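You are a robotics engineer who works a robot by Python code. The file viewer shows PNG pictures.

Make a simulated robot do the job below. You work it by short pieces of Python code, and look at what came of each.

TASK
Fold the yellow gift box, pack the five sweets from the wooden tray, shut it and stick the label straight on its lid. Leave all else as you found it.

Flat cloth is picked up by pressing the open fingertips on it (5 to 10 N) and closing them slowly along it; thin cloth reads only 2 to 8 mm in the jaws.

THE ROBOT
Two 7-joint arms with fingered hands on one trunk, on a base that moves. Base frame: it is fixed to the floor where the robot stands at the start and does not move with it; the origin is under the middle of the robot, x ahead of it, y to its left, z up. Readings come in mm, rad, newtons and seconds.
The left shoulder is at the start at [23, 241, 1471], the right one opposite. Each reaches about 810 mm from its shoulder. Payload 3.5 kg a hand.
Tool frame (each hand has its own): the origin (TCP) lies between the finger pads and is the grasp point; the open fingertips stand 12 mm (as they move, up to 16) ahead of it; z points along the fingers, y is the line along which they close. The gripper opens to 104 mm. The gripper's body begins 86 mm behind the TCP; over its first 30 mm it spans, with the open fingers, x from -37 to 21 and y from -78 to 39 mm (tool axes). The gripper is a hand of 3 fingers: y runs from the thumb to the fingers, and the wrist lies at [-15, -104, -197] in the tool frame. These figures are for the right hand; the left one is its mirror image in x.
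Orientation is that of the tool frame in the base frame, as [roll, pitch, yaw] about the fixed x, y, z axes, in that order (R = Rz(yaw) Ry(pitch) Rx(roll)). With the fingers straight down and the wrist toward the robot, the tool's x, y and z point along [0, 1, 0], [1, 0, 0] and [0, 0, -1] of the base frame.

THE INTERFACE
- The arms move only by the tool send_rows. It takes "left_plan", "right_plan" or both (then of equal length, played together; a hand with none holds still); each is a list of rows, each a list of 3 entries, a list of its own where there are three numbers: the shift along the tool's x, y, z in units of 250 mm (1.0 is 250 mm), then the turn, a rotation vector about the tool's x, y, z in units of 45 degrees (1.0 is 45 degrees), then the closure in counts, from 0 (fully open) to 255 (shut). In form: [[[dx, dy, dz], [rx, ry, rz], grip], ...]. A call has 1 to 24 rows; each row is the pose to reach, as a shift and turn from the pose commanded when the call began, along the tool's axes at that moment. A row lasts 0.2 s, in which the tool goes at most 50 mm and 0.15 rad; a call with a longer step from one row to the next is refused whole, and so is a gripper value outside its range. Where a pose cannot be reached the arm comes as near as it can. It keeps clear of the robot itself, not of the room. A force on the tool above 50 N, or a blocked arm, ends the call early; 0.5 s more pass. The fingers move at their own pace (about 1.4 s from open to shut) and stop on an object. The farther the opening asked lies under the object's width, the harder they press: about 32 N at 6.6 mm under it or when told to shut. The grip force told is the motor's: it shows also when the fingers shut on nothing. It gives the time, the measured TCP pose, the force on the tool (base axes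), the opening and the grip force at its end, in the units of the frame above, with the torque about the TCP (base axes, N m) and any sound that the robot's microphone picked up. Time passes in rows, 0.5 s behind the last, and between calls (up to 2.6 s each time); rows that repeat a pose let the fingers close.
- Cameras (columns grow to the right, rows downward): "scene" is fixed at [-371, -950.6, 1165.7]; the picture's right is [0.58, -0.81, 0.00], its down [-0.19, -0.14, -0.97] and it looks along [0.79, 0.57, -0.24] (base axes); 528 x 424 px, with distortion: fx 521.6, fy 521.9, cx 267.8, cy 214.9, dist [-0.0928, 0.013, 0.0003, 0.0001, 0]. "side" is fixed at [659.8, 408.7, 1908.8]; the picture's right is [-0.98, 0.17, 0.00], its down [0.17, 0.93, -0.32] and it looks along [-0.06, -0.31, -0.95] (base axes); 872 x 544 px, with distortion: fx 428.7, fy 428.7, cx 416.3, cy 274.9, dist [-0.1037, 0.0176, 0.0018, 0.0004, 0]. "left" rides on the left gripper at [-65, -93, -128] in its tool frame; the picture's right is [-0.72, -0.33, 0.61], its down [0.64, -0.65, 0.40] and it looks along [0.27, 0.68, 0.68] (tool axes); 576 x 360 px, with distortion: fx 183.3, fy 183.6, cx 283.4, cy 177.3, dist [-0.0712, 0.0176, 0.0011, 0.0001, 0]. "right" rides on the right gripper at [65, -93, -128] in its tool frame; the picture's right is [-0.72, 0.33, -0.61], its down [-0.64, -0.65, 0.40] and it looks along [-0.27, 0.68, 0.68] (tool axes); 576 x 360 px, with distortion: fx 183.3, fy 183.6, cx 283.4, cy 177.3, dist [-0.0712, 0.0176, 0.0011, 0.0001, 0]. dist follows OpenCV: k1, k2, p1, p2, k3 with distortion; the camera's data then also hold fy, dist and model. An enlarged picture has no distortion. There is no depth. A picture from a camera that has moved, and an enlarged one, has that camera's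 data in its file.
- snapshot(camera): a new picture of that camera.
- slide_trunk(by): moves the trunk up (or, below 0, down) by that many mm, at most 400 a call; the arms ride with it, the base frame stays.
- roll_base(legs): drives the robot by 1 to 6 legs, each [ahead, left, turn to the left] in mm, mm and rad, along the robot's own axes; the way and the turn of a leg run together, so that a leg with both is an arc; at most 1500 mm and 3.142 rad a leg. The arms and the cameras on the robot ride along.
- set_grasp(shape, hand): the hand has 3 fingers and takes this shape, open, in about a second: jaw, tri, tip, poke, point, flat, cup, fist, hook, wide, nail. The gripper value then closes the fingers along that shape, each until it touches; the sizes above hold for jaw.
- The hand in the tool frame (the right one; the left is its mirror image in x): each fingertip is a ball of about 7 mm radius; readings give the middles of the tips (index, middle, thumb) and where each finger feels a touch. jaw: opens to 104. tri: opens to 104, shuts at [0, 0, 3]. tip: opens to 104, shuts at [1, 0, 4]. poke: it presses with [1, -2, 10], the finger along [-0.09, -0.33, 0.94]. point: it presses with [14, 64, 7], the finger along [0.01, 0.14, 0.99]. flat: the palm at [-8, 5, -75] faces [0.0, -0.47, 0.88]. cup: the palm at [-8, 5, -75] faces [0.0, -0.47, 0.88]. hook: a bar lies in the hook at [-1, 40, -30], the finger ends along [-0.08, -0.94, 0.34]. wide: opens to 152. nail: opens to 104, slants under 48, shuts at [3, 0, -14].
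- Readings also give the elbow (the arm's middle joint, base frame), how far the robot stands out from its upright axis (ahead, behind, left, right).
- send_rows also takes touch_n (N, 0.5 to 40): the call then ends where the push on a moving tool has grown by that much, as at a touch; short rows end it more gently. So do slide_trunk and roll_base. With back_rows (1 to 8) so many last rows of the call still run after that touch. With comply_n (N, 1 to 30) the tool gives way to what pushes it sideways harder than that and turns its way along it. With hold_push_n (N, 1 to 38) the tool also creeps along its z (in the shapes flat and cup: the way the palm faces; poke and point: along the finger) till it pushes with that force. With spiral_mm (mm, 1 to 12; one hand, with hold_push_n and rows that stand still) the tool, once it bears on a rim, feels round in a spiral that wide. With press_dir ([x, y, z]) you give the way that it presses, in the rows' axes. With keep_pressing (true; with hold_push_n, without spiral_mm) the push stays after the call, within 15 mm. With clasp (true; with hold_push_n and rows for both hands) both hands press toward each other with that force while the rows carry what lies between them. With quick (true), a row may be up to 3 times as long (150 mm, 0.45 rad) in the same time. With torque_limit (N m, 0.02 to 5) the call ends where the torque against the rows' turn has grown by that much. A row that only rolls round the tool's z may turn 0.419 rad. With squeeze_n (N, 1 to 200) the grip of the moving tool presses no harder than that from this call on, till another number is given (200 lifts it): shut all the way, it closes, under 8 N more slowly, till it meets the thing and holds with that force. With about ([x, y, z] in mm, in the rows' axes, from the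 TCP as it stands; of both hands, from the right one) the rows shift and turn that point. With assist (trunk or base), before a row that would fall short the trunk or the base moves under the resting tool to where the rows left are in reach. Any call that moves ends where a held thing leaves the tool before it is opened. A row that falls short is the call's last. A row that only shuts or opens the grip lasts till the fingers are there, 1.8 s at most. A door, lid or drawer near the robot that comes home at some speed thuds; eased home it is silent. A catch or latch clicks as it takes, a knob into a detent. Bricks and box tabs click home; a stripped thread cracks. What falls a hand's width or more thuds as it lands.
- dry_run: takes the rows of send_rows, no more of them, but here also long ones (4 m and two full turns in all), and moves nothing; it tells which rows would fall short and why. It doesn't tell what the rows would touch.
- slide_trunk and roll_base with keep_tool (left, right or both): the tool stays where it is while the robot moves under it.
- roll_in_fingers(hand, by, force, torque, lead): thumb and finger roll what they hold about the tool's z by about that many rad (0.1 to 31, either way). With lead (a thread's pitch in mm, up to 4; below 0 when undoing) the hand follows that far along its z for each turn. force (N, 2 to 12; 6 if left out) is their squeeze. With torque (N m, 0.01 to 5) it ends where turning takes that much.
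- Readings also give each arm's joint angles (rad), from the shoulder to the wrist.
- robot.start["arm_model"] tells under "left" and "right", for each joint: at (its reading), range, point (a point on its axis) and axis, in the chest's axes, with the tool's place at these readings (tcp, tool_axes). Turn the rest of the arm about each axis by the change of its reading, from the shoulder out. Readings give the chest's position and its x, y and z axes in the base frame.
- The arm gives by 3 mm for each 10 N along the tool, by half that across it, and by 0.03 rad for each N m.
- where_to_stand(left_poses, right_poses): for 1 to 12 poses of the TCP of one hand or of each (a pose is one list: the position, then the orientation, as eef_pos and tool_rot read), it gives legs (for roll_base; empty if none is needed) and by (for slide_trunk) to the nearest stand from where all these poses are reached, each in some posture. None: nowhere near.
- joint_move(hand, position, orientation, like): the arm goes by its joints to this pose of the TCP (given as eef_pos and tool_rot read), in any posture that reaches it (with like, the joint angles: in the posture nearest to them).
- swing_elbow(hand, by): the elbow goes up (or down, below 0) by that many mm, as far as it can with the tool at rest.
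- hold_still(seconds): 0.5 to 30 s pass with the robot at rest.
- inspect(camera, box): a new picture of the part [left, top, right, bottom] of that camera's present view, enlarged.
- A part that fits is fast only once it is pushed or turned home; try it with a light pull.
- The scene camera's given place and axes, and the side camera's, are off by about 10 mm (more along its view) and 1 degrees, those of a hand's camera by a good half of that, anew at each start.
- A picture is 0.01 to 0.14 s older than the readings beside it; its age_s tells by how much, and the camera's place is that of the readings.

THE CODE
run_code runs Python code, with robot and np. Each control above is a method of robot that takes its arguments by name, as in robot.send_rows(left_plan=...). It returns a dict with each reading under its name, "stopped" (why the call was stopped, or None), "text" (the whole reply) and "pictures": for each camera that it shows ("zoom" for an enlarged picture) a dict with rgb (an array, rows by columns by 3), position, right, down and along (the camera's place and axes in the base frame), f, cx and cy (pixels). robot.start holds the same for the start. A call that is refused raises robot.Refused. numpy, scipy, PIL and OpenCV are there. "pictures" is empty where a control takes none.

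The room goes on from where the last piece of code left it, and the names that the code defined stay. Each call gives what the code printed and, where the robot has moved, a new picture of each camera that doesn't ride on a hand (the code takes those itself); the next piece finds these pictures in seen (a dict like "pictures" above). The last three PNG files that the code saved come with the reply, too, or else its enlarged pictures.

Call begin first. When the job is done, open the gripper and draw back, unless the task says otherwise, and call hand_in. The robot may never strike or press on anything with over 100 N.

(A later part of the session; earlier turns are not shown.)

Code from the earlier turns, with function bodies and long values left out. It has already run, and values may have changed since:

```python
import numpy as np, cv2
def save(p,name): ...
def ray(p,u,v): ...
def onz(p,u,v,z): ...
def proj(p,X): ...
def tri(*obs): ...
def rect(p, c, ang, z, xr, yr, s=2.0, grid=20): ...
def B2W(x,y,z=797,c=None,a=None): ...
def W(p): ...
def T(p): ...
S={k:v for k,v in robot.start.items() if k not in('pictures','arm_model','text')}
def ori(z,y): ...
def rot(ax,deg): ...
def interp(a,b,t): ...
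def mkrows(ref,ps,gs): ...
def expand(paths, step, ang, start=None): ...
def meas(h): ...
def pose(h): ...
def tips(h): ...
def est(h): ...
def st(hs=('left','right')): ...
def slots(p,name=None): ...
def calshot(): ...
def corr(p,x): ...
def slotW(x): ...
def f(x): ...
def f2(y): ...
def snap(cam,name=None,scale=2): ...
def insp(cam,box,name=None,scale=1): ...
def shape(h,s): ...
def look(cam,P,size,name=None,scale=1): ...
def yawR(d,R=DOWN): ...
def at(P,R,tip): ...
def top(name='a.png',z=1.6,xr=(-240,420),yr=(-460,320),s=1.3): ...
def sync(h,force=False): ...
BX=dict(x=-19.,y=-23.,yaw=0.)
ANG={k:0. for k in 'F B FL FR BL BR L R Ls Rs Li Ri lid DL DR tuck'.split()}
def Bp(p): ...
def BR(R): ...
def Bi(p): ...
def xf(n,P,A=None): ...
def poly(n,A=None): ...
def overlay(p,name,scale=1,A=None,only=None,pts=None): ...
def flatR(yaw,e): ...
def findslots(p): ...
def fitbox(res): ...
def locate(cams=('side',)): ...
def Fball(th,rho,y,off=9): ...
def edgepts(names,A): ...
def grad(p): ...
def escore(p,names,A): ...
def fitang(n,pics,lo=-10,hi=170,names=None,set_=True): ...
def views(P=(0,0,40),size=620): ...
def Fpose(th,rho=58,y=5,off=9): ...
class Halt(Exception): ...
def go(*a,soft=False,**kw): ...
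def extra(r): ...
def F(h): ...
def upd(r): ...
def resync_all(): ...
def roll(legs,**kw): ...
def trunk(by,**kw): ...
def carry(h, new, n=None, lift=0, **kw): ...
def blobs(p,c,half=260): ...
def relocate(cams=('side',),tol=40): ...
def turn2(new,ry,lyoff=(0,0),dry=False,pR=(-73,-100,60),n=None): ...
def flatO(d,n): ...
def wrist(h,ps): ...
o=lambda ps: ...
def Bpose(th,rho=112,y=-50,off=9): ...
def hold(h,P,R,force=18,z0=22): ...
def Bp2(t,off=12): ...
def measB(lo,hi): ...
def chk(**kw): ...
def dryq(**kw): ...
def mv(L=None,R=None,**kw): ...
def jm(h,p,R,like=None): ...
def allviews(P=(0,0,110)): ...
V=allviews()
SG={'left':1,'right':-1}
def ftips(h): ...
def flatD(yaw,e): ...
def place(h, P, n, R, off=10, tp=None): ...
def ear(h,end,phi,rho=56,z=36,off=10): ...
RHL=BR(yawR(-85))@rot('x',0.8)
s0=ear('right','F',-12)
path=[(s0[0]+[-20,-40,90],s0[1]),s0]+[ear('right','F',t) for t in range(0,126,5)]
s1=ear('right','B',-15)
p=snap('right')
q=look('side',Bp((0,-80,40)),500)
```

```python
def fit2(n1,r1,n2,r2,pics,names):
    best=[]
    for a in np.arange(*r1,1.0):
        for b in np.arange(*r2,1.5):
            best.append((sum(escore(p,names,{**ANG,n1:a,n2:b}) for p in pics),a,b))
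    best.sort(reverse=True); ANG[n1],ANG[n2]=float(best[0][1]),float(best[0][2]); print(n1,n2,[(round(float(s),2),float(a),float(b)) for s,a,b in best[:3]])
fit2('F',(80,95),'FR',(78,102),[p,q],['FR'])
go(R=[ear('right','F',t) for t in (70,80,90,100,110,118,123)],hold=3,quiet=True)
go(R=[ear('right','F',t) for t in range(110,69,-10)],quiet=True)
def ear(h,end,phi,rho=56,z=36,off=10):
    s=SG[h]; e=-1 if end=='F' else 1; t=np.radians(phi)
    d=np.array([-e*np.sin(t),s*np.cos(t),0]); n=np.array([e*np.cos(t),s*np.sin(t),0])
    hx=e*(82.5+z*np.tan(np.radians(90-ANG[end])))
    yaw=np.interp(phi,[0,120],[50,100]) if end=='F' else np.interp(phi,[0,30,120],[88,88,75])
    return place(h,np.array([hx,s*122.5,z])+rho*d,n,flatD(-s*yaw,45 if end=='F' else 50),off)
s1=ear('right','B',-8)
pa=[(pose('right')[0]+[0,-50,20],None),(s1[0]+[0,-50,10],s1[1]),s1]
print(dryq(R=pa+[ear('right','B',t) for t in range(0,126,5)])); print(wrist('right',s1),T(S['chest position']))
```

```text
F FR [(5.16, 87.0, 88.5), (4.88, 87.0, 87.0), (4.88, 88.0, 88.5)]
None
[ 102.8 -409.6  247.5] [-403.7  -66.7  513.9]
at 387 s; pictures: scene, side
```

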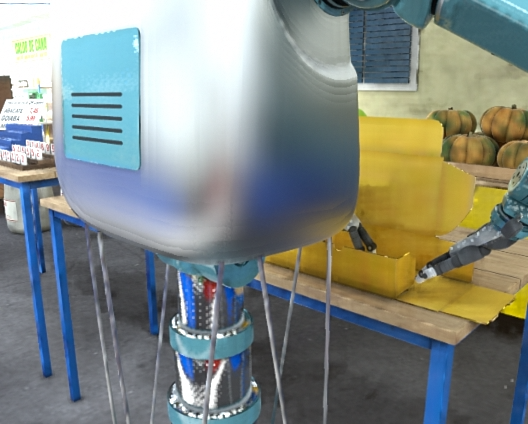

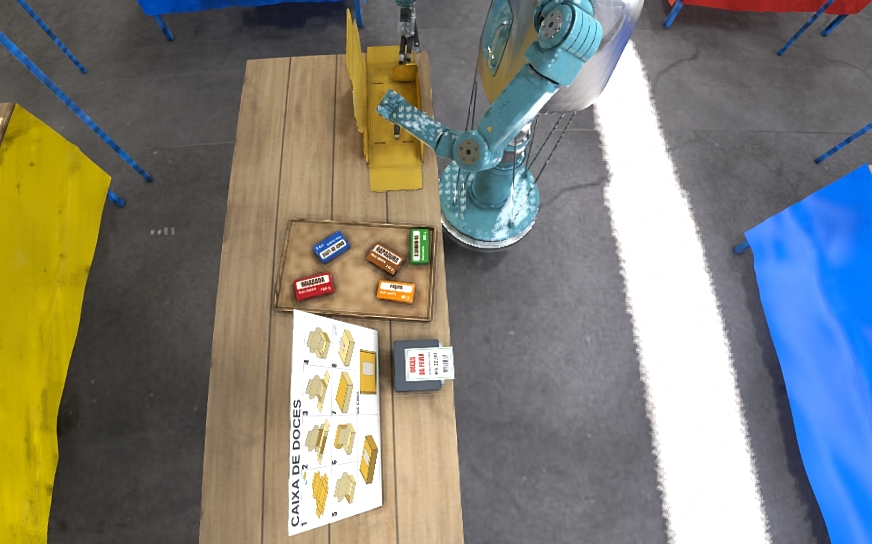

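```python
mv(R=[(pose('right')[0]+[0,-75,20],None),(s1[0]+[-5,-55,10],s1[1]),s1],step=25)
for a,b in[(0,31),(35,61),(65,91)]:
    go(R=[ear('right','B',t) for t in range(a,b,5)],hold=2)
go(R=[ear('right','B',t) for t in (95,100,105,110,115,120,123)],hold=3)
q=look('side',Bp((0,-80,40)),500); fit2('B',(78,98),'BR',(105,135),[q],['BR']); overlay(q,'a.png',1.2)
go(R=[ear('right','B',t) for t in range(110,59,-10)],hold=2)
p=snap('right'); q=look('side',Bp((0,-80,40)),500)
fit2('B',(78,98),'BR',(75,105),[p,q],['BR']);fit2('F',(80,95),'FR',(78,102),[p,q],['FR']); overlay(q,'b.png',1.2); overlay(p,'c.png',2)
```

```text
R p [  53.4 -347.6   34. ] z [-0.01 -0.19 -0.98] y [ 0.02  0.98 -0.19] F [1.8 0.4 0.4] gap 96.1 gf 0.0 elbz 363.0 {'touch': [[15.7, 103.1, -23.2], None, None]}
R p [  15.9 -331.9   33.6] z [-0.02 -0.19 -0.98] y [ 0.09  0.98 -0.19] F [ 0.5 -1.   0. ] gap 0.0 gf 0.1 elbz 361.0 {'touch': [[15.9, 104.8, -25.0], None, None]}
R p [ -18.7 -307.9   34.9] z [-0.03 -0.19 -0.98] y [ 0.17  0.97 -0.2 ] F [ 0.5 -0.9  0.3] gap 96.0 gf 0.0 elbz 361.0 {'touch': [None, [-7.4, 113.7, -18.9], None]}
R p [ -27.4 -274.4   37.8] z [-0.05 -0.19 -0.98] y [ 0.24  0.95 -0.19] F [-0.4 -1.1 -0.1] gap 96.0 gf 0.2 elbz 360.0 {'touch': [None, [-13.5, 111.7, -16.8], None]}
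B BR [(3.9, 87.0, 126.0), (3.85, 86.0, 126.0), (3.5, 85.0, 126.0)]
R p [  15.  -333.6   34.3] z [-0.02 -0.19 -0.98] y [ 0.09  0.98 -0.19] F [ 0.   0.2 -0.3] gap 96.0 gf 0.1 elbz 360.0 
B BR [(5.15, 84.0, 93.0), (4.54, 85.0, 93.0), (4.54, 82.0, 94.5)]
F FR [(8.08, 86.0, 93.0), (8.06, 87.0, 91.5), (7.88, 86.0, 90.0)]
at 409 s; pictures: scene, side, a.png, b.png, c.png
```

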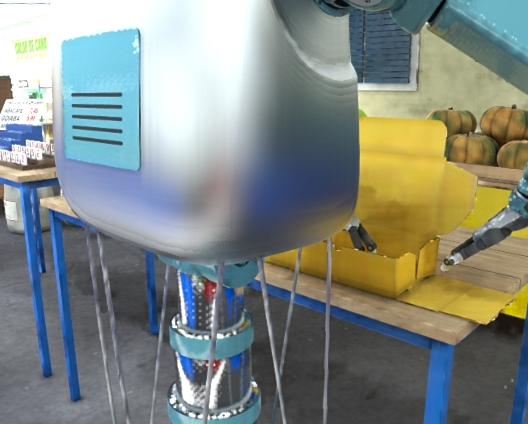

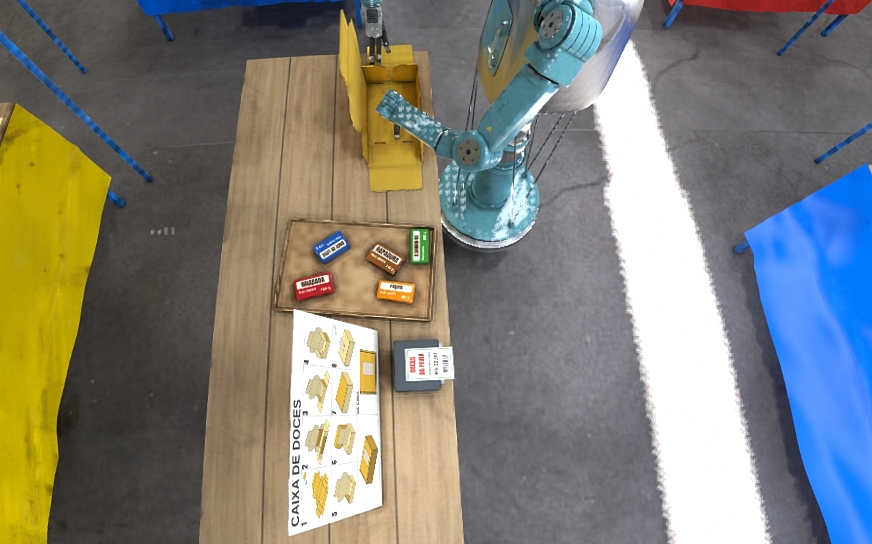

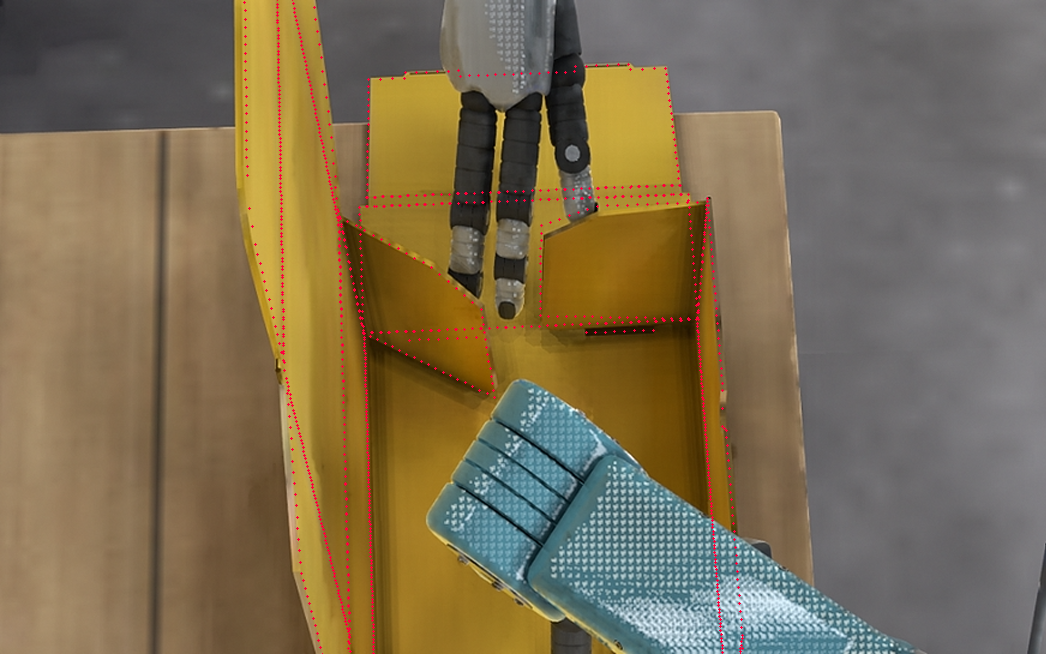

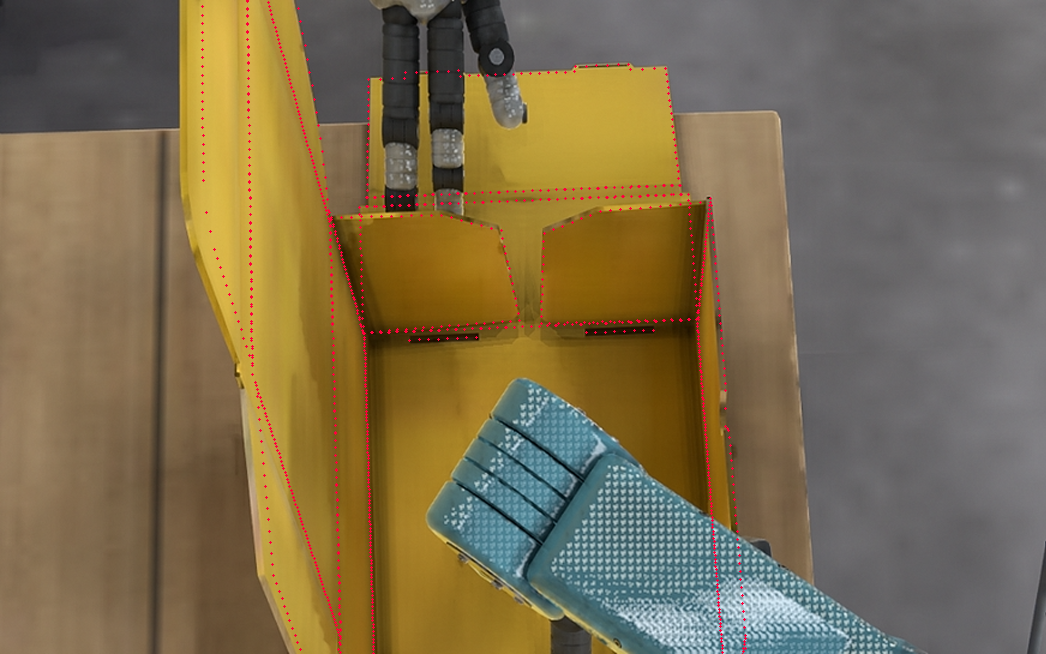

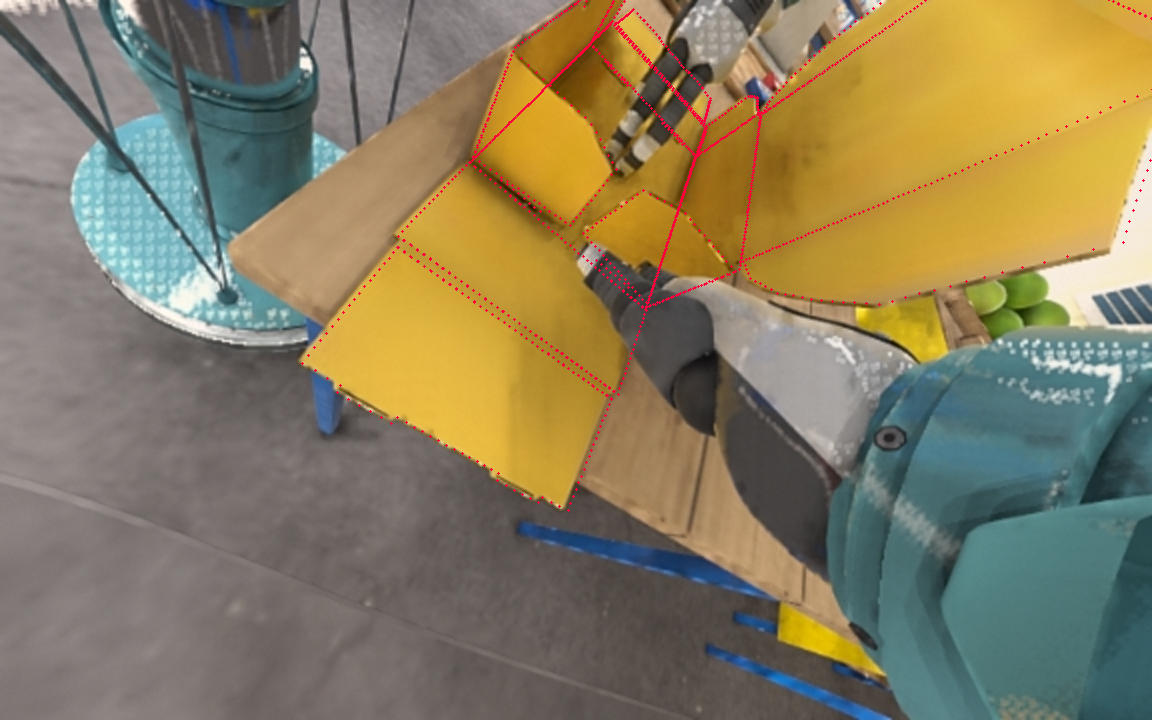

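```python
def sidept(th,al,rho):
    t,g,m=np.radians(th),np.radians(th+al),np.radians(th+al/2)
    q=np.array([125+79*np.cos(t)+6*np.cos(m)+rho*np.cos(g),1+79*np.sin(t)+6*np.sin(m)+rho*np.sin(g)])
    return q,np.array([np.sin(g),-np.cos(g)])
def sidef(h,th,al,rho=58,x=-8,off=10):
    s=SG[h]; q,n=sidept(th,al,rho); g=th+al
    yaw=np.interp(g,[0,20,100],[45,45,80]); e=np.interp(g,[0,15,110,170,235],[3,3,35,55,85])
    R=rot('z',-s*yaw)@rot('y',e)@flatD(0,0)
    return place(h,(x,s*q[0],q[1]),np.array([0,s*n[0],n[1]]),R,off)
def ph1(h,th): return sidef(h,th,24*np.clip(th/28,0,1),rho=np.interp(th,[0,30],[66,56]))
e0=sidef('right',-3,0,rho=100); e1=sidef('right',-3,0,rho=66)
pa=[(pose('right')[0]+[-20,-60,30],None),(e0[0]+[0,-10,60],e0[1]),e0,e1]
full=pa+[ph1('right',t) for t in range(0,91,6)]+[sidef('right',90,a,56) for a in range(30,146,8)]
print(dryq(R=full)); print(dryq(R=pa)); print(wrist('right',e0),wrist('right',e1))
```

```text
right hand would fall short: row 8 (row 8: the arm is stretched; short by 19.0 mm and 0.0 rad; another posture of the arm reaches the last pose; with assist the robot looks for a place from which the rows are in reach)
right hand would fall short: row 13 (row 13: the arm is stretched; short by 27.0 mm and 0.0 rad; the last pose is in reach with the trunk moved by -50.0 mm; with assist the robot looks for a place from which the rows are in reach)
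[-212.  -583.3    2.8] [-212.5 -549.4    4.6]
at 412 s; pictures: scene, side
```

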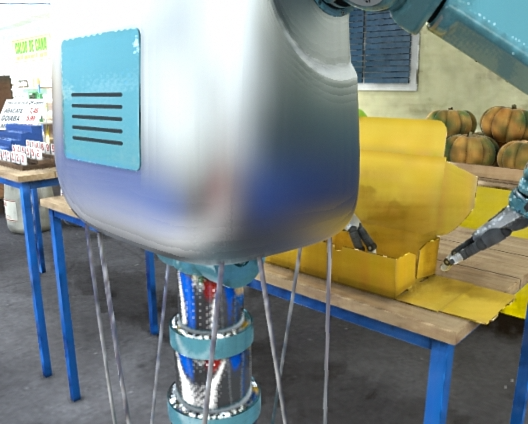

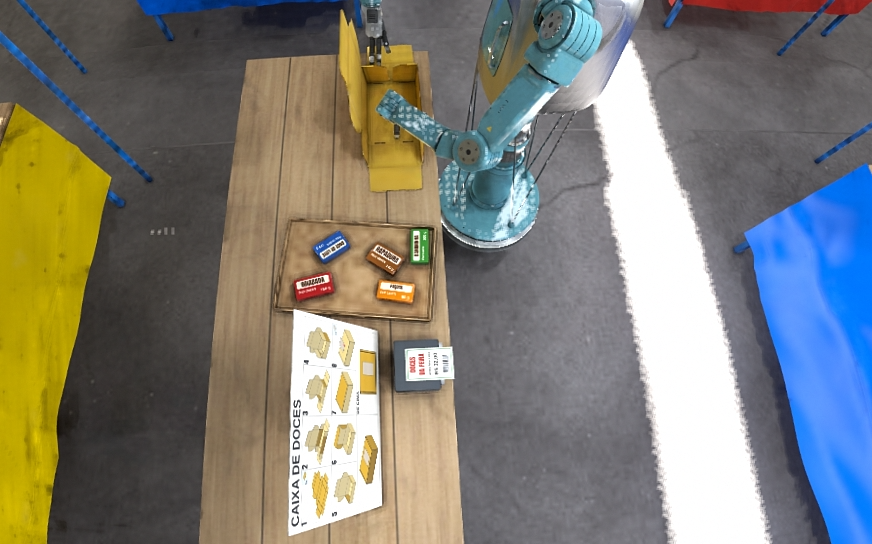

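```python
def sidef(h,th,al,rho=58,x=-8,off=10):
    s=SG[h]; q,n=sidept(th,al,rho); g=th+al
    yaw=np.interp(g,[0,20,100],[42,42,80]); e=np.interp(g,[0,40,110,170,235],[17,17,35,55,85])
    R=rot('z',-s*yaw)@rot('y',e)@flatD(0,0)
    return place(h,(x,s*q[0],q[1]),np.array([0,s*n[0],n[1]]),R,off)
e0=sidef('right',-3,0,rho=96); e1=sidef('right',-3,0,rho=66)
pa=[(pose('right')[0]+[-20,-60,30],None),(e0[0]+[0,-10,60],e0[1]),e0,e1]
full=pa+[ph1('right',t) for t in range(0,91,6)]+[sidef('right',90,a,56) for a in range(30,146,8)]
print(dryq(R=full)); print(wrist('right',e0),wrist('right',e1))
mv(R=pa[:3]); go(R=e1,step=8)
go(R=[ph1('right',t) for t in range(-2,21,2)],hold=2)
q=look('scene',Bp((0,-180,50)),420); overlay(q,'a.png',1.6,A={**ANG,'R':20,'Rs':8,'Ri':8})
go(R=[ph1('right',t) for t in range(24,61,4)],hold=2); print(F('left'))
q=look('scene',Bp((0,-180,50)),420); overlay(q,'b.png',1.6,A={**ANG,'R':60,'Rs':12,'Ri':12})
```

```text
None
[-210.  -561.3   68.3] [-210.5 -531.4   69.9]
R p [ -97.2 -405.8  -75.7] z [ 0.27  0.25 -0.93] y [0.68 0.63 0.37] F [-0.3 -2.7 -0.9] gap 0.0 gf 0.0 elbz 276.0 {'touch': [[14.1, 104.3, -23.6], None, None]}
R p [ -80.2 -398.     2.2] z [ 0.23  0.28 -0.93] y [0.59 0.72 0.37] F [-0.1 -0.3 -0.9] gap 0.0 gf 0.2 elbz 322.0 {'touch': [[16.0, 99.3, -31.6], None, None]}
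R p [ -61.5 -347.7   92.6] z [ 0.05  0.17 -0.98] y [0.29 0.94 0.18] F [ 0.4 -1.  -0.2] gap 96.1 gf 0.1 elbz 379.0 {'touch': [None, [-6.0, 113.8, -18.3], None]}
[-1.   0.5 16.3]
at 428 s; pictures: scene, side, a.png, b.png
```

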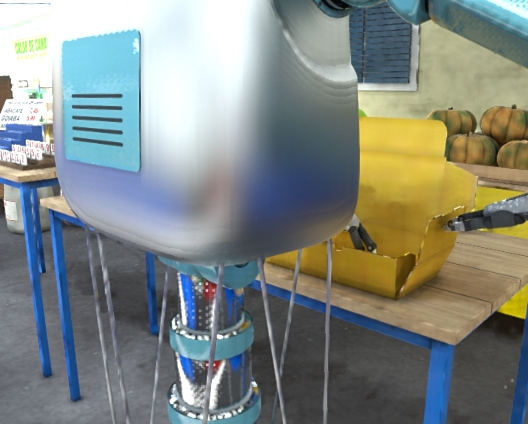

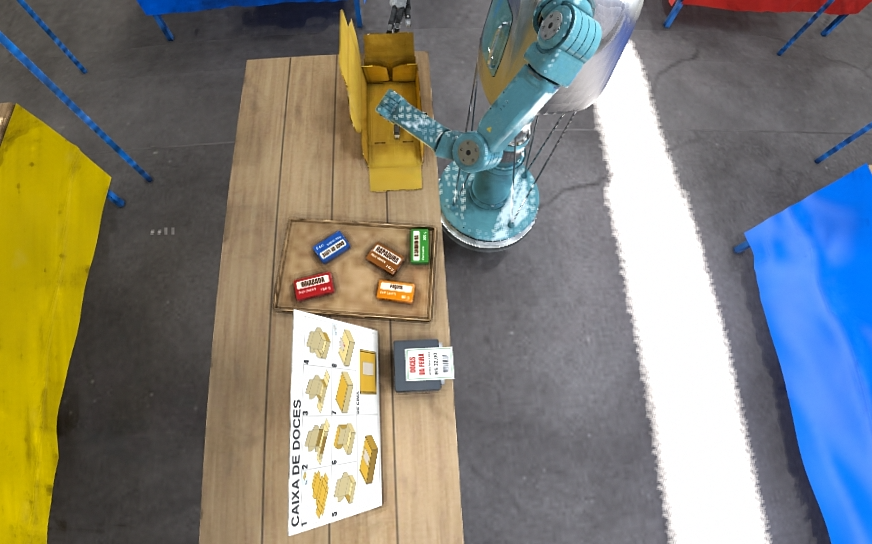

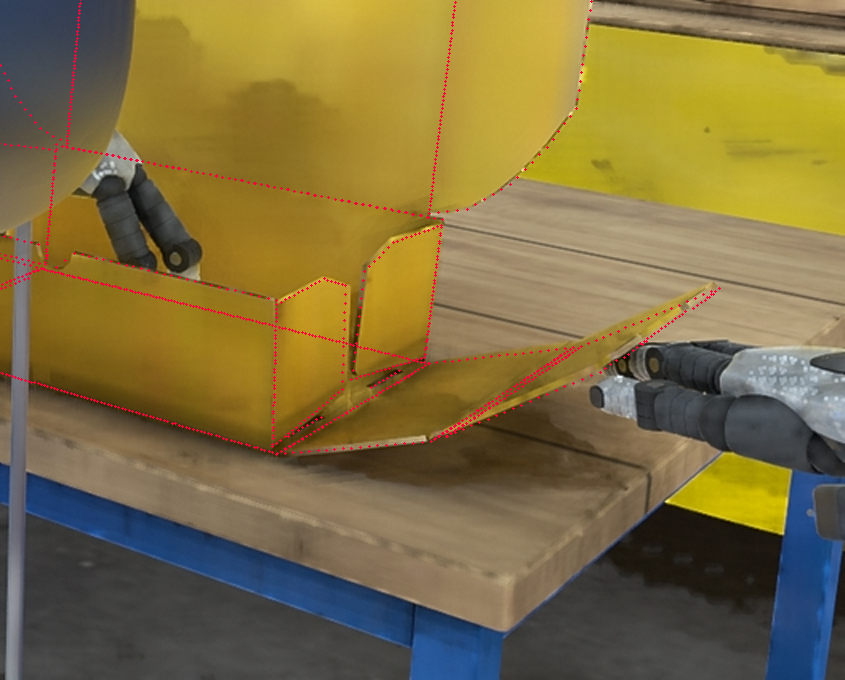

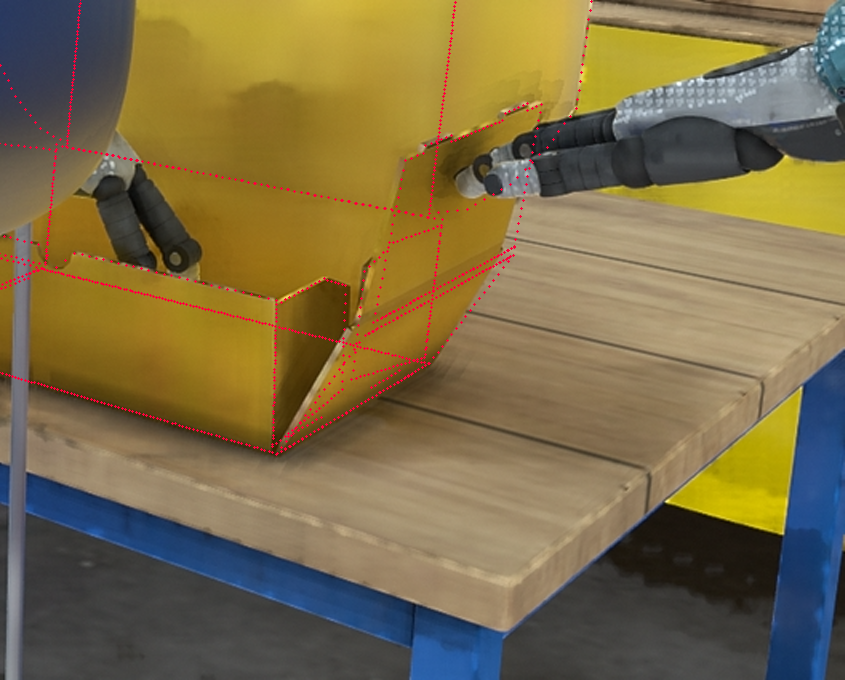

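```python
go(R=[ph1('right',t) for t in range(64,91,4)]+[sidef('right',90,a,56) for a in (28,34,40)],hold=2); print(F('left'))
q=look('scene',Bp((0,-120,60)),380); overlay(q,'a.png',1.6,A={**ANG,'R':90,'Rs':20,'Ri':20})
go(R=[sidef('right',90,a,56) for a in range(46,101,6)],hold=2); print(F('left'))
q=look('scene',Bp((0,-120,60)),380); overlay(q,'b.png',1.6,A={**ANG,'R':90,'Rs':50,'Ri':50})
q=look('side',Bp((0,-80,40)),420); overlay(q,'c.png',1.2,A={**ANG,'R':90,'Rs':50,'Ri':50})
```

```text
R p [ -53.1 -269.9  119.5] z [-0.01 -0.05 -1.  ] y [ 0.16  0.99 -0.05] F [-0.2 -1.8  0.8] gap 96.1 gf 0.0 elbz 362.0 {'touch': [None, [-6.9, 114.8, -19.8], None]}
[-0.6  0.8 15.7]
R p [ -54.6 -235.7  112.6] z [-0.07 -0.42 -0.9 ] y [ 0.14  0.89 -0.43] F [-0.3 -0.5  1.5] gap 96.1 gf 0.1 elbz 342.0 {'touch': [None, [-10.1, 108.5, -14.6], None]}
[-0.4  0.4 15.3]
at 440 s; pictures: scene, side, a.png, b.png, c.png
```

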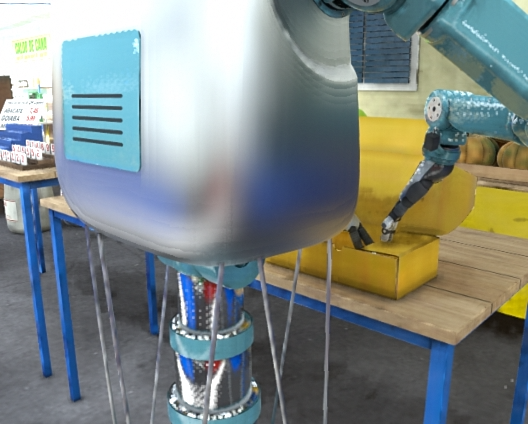

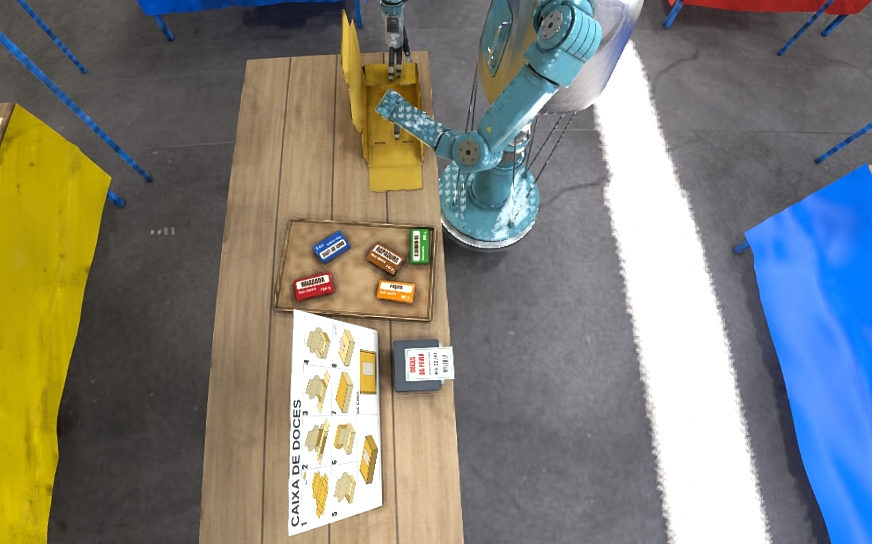

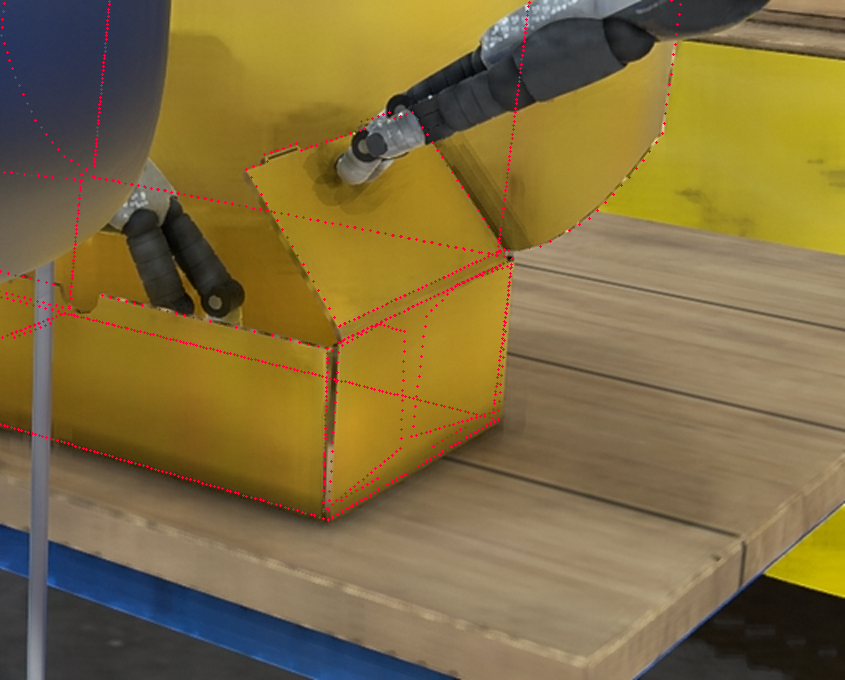

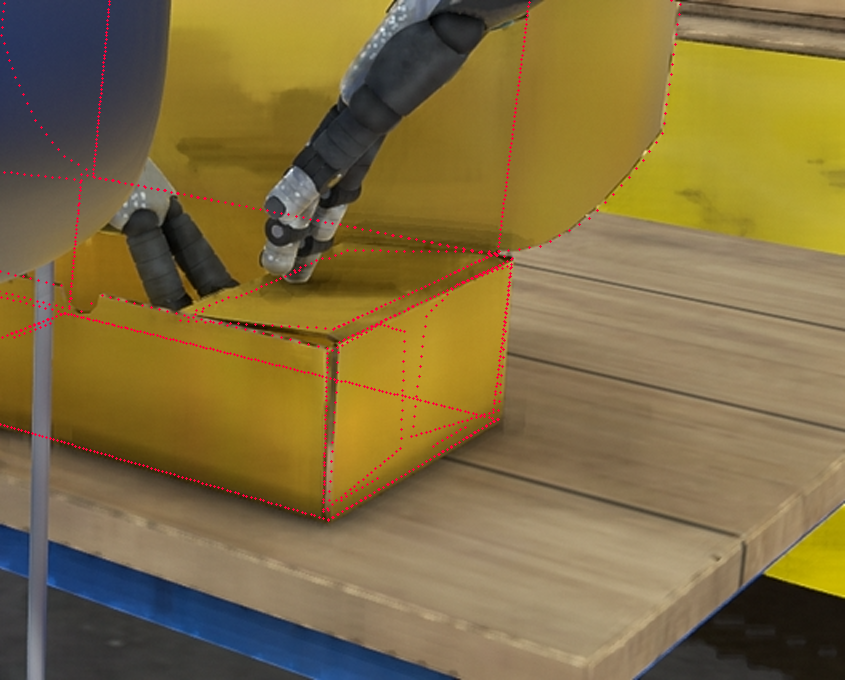

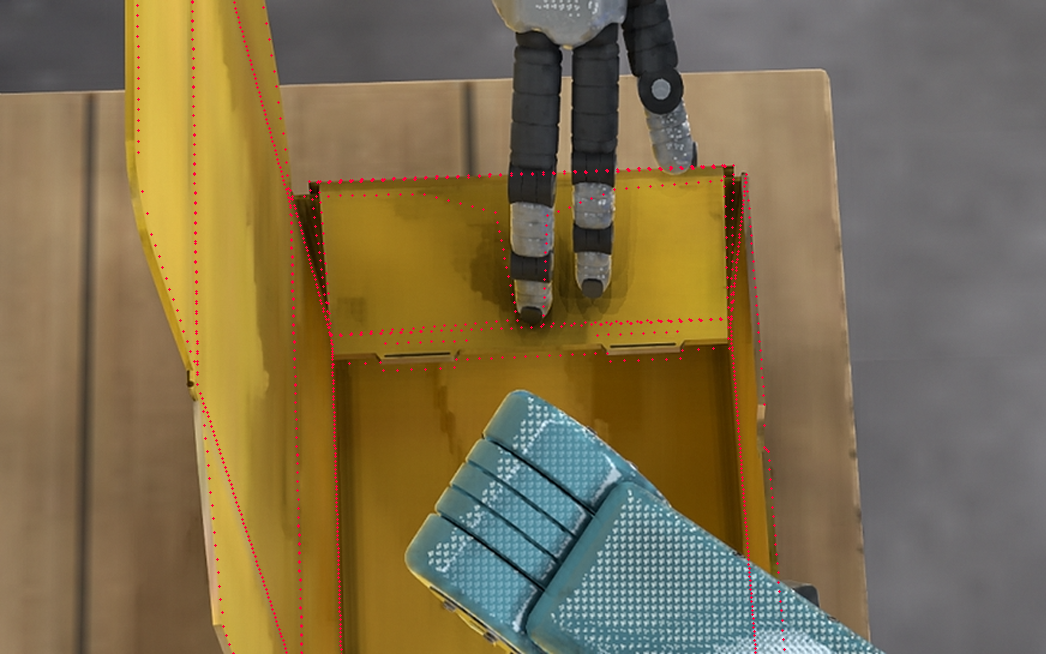

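```python
def thm(a): return 90-max(0,a-105)*0.35
go(R=[sidef('right',thm(a),a,54) for a in range(105,131,5)],hold=2); print(F('left'))
q=look('scene',Bp((0,-120,60)),380); overlay(q,'a.png',1.6,A={**ANG,'R':thm(130),'Rs':65,'Ri':65})
go(R=[sidef('right',thm(a),a,54) for a in range(135,151,5)],hold=2); print(F('left'))
q=look('scene',Bp((0,-120,60)),380); overlay(q,'b.png',1.6,A={**ANG,'R':thm(150),'Rs':75,'Ri':75})
q=look('side',Bp((0,-80,40)),420); overlay(q,'c.png',1.2,A={**ANG,'R':thm(150),'Rs':75,'Ri':75})
```

```text
R p [ -52.8 -246.4  106.3] z [-0.09 -0.57 -0.82] y [ 0.13  0.81 -0.58] F [-0.8  1.5  1.8] gap 96.1 gf 0.1 elbz 340.0 {'touch': [None, [-11.3, 110.1, -20.8], None]}
[-0.   0.2 15.5]
R p [ -50.5 -254.4  102.9] z [-0.1  -0.65 -0.76] y [ 0.11  0.75 -0.65] F [-0.3  4.1  0.1] gap 96.1 gf 0.0 elbz 340.0 {'touch': [None, [-11.3, 102.3, -13.1], None]}
[-0.5  0.  15.1]
at 450 s; pictures: scene, side, a.png, b.png, c.png
```

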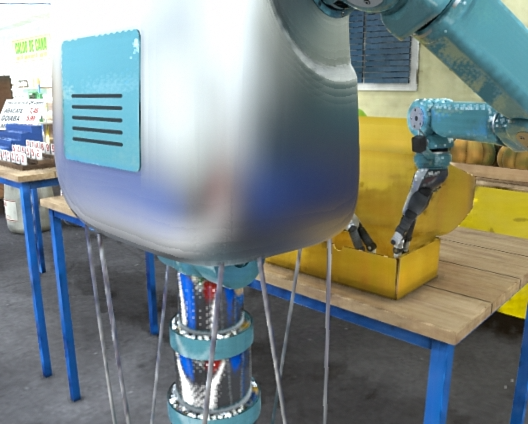

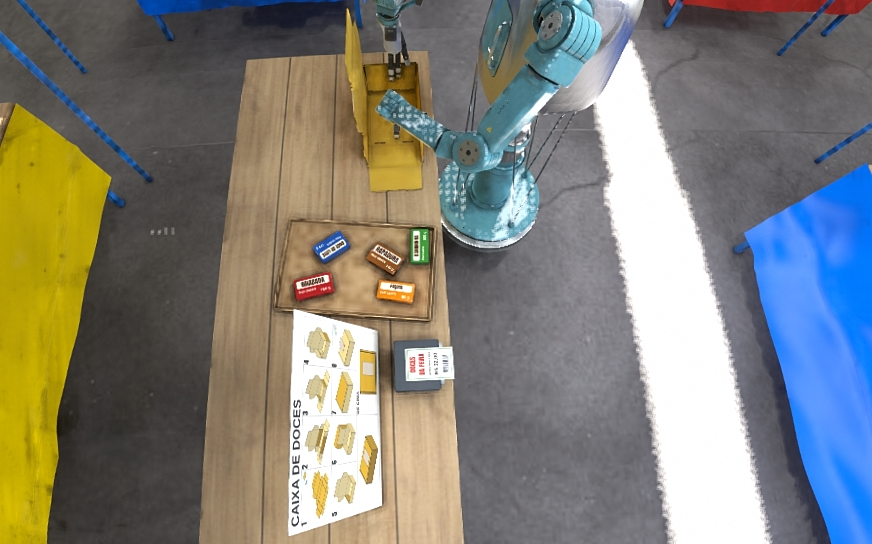

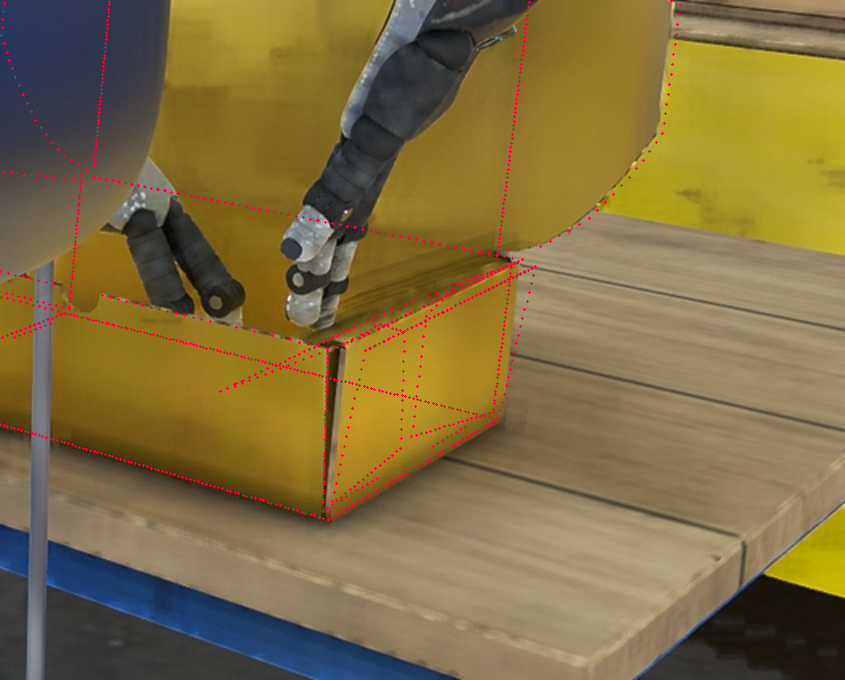

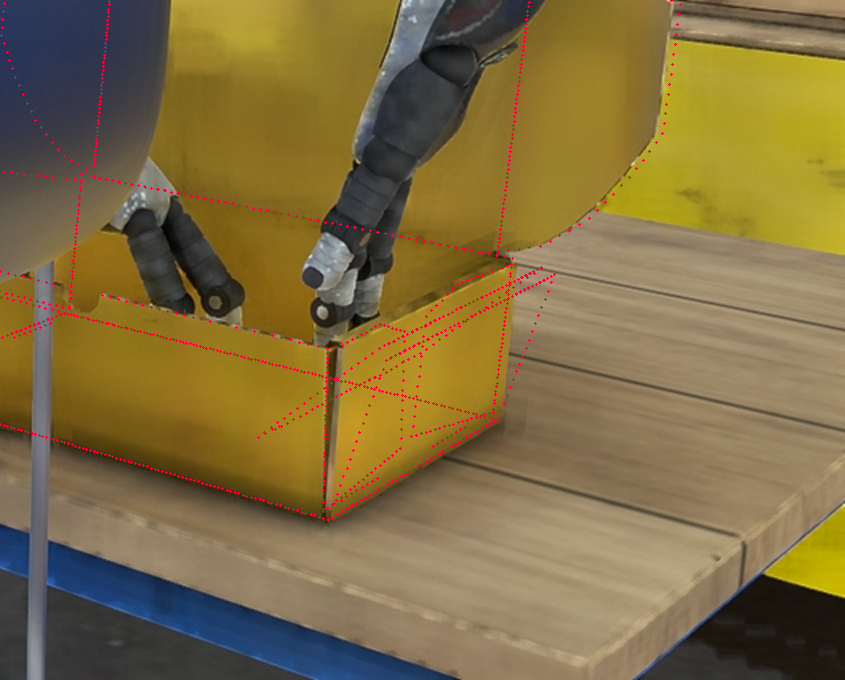

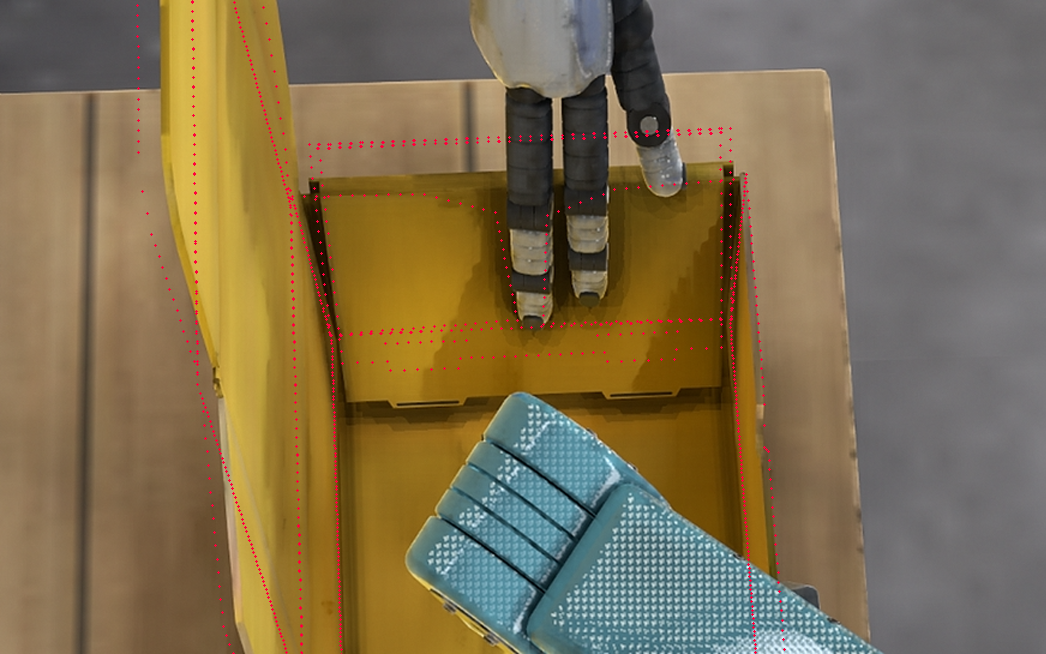

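```python
print([Bi(t) for t in tips('right')])
def inner(h,q,z,e,x=-3):
    s=SG[h]; R=rot('z',-s*88)@rot('y',e)@flatD(0,0)
    return (Bp(at((x,s*q,z),R,ftips(h)[1]))+rot('z',BX['yaw'])@[10,0,0],BR(R))
P0=Bi(pose('right')[0]+pose('right')[1]@ftips('right')[1]); print(P0)
for q_,z_,e_ in[(-P0[1]+2,36,88),(100,30,93),(104,28,95),(108,28,96),(111,28,96)]:
    r=go(R=inner('right',q_,z_,e_),step=4,ang=0.05,hold=3); print('   ',Bi(tips('right')[1]))
    if abs(F('right')[1])>9 or 'click' in r['text']: break
q=look('scene',Bp((0,-120,60)),380); overlay(q,'b.png',1.6,A={**ANG,'R':90,'Rs':90,'Ri':90})
q=look('side',Bp((0,-80,40)),420); overlay(q,'c.png',1.2,A={**ANG,'R':90,'Rs':90,'Ri':90})
```

```text
[array([-22.7, -91. ,  58.4]), array([ -1.1, -92.9,  48.1]), array([ -55. , -100.9,  101.3])]
[ -0.9 -94.1  48.1]
R p [ -30.6 -252.9  102.1] z [-0.01 -0.75 -0.66] y [ 0.01  0.66 -0.75] F [-0.6  1.3  1.1] gap 96.1 gf 0.0 elbz 343.0 {'touch': [None, [-11.6, 104.5, -13.9], None]}
    [  6.4 -94.8  35. ]
R p [ -29.6 -249.7  103.7] z [-0.02 -0.81 -0.59] y [ 0.01  0.59 -0.81] F [0.  2.2 1.4] gap 96.1 gf 0.0 elbz 345.0 {'touch': [None, [-11.7, 104.9, -14.8], None]}
    [  7.6 -97.   29. ]
R p [ -29.6 -248.4  104.4] z [-0.01 -0.82 -0.57] y [ 0.01  0.57 -0.82] F [0.1 4.4 4. ] gap 96.1 gf 0.0 elbz 347.0 {'touch': [[11.0, 93.6, -18.3], [-11.1, 104.8, -14.3], None]}
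    [  7.3 -97.7  27.6]
R p [ -29.5 -248.9  104.9] z [-0.01 -0.83 -0.56] y [ 0.01  0.56 -0.83] F [0.2 7.1 3.5] gap 0.0 gf 0.0 elbz 346.0 {'touch': [[10.3, 94.6, -19.3], [-11.3, 107.0, -16.5], None]}
    [  7.3 -98.2  27.9]
R p [ -29.4 -252.5  105.3] z [-0.01 -0.82 -0.57] y [ 0.01  0.57 -0.82] F [0.1 8.5 2.7] gap 0.0 gf 0.0 elbz 347.0 {'touch': [None, [-11.0, 106.0, -16.1], None]}
    [   7.6 -102.1   29.2]
at 463 s; pictures: scene, side, b.png, c.png
```

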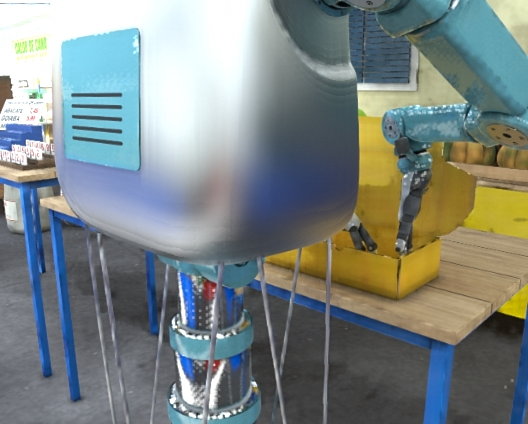

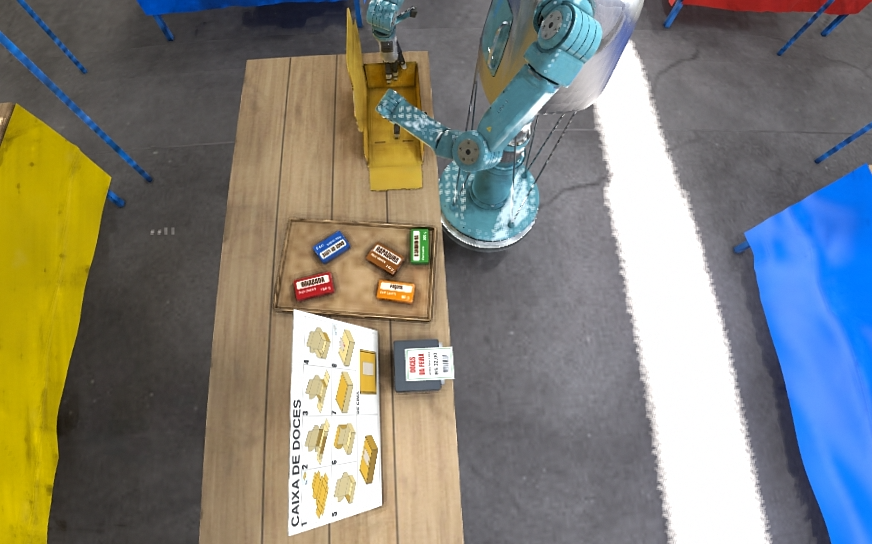

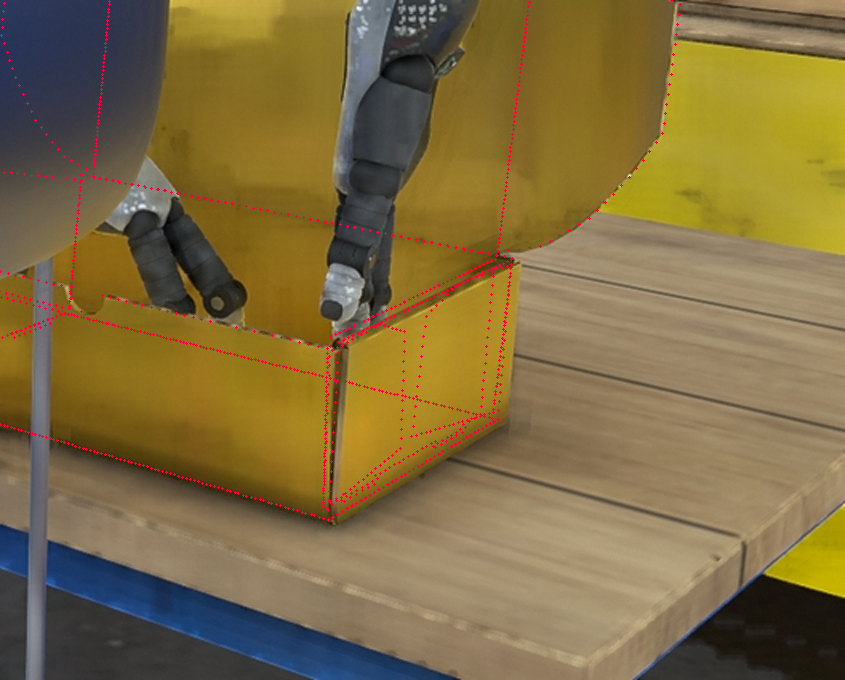

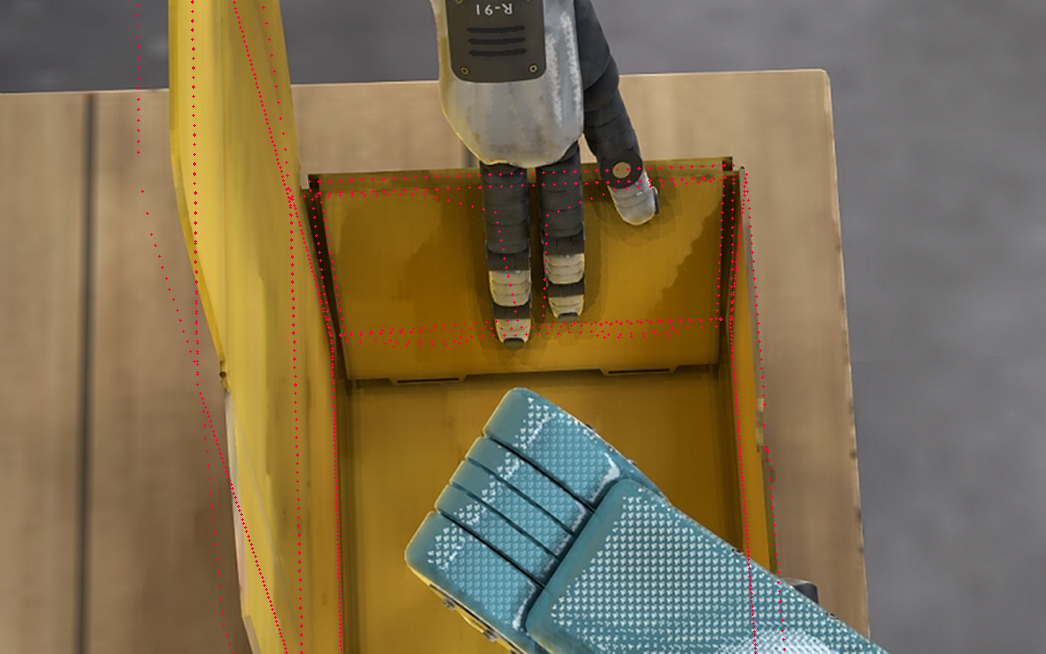

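```python
relocate(); print(F('left'))
A={**ANG,'R':90,'Rs':82,'Ri':82}
p=look('left',Bp((-35,-105,15)),150); overlay(p,'a.png',1.4,A=A,only=['Ri','base'])
p=look('side',Bp((0,-110,30)),260); overlay(p,'b.png',1.3,A=A,only=['Ri','Rs','R'])
p=look('right',Bp((-70,-125,50)),170); overlay(p,'c.png',1.4,A=A,only=['Ri','Rs','R'])
```

```text
box {'x': -25.5, 'y': -80.7, 'yaw': 1.0} 2 res 0.0
[ 0.2 -2.5 13.6]
at 470 s; pictures: a.png, b.png, c.png
```

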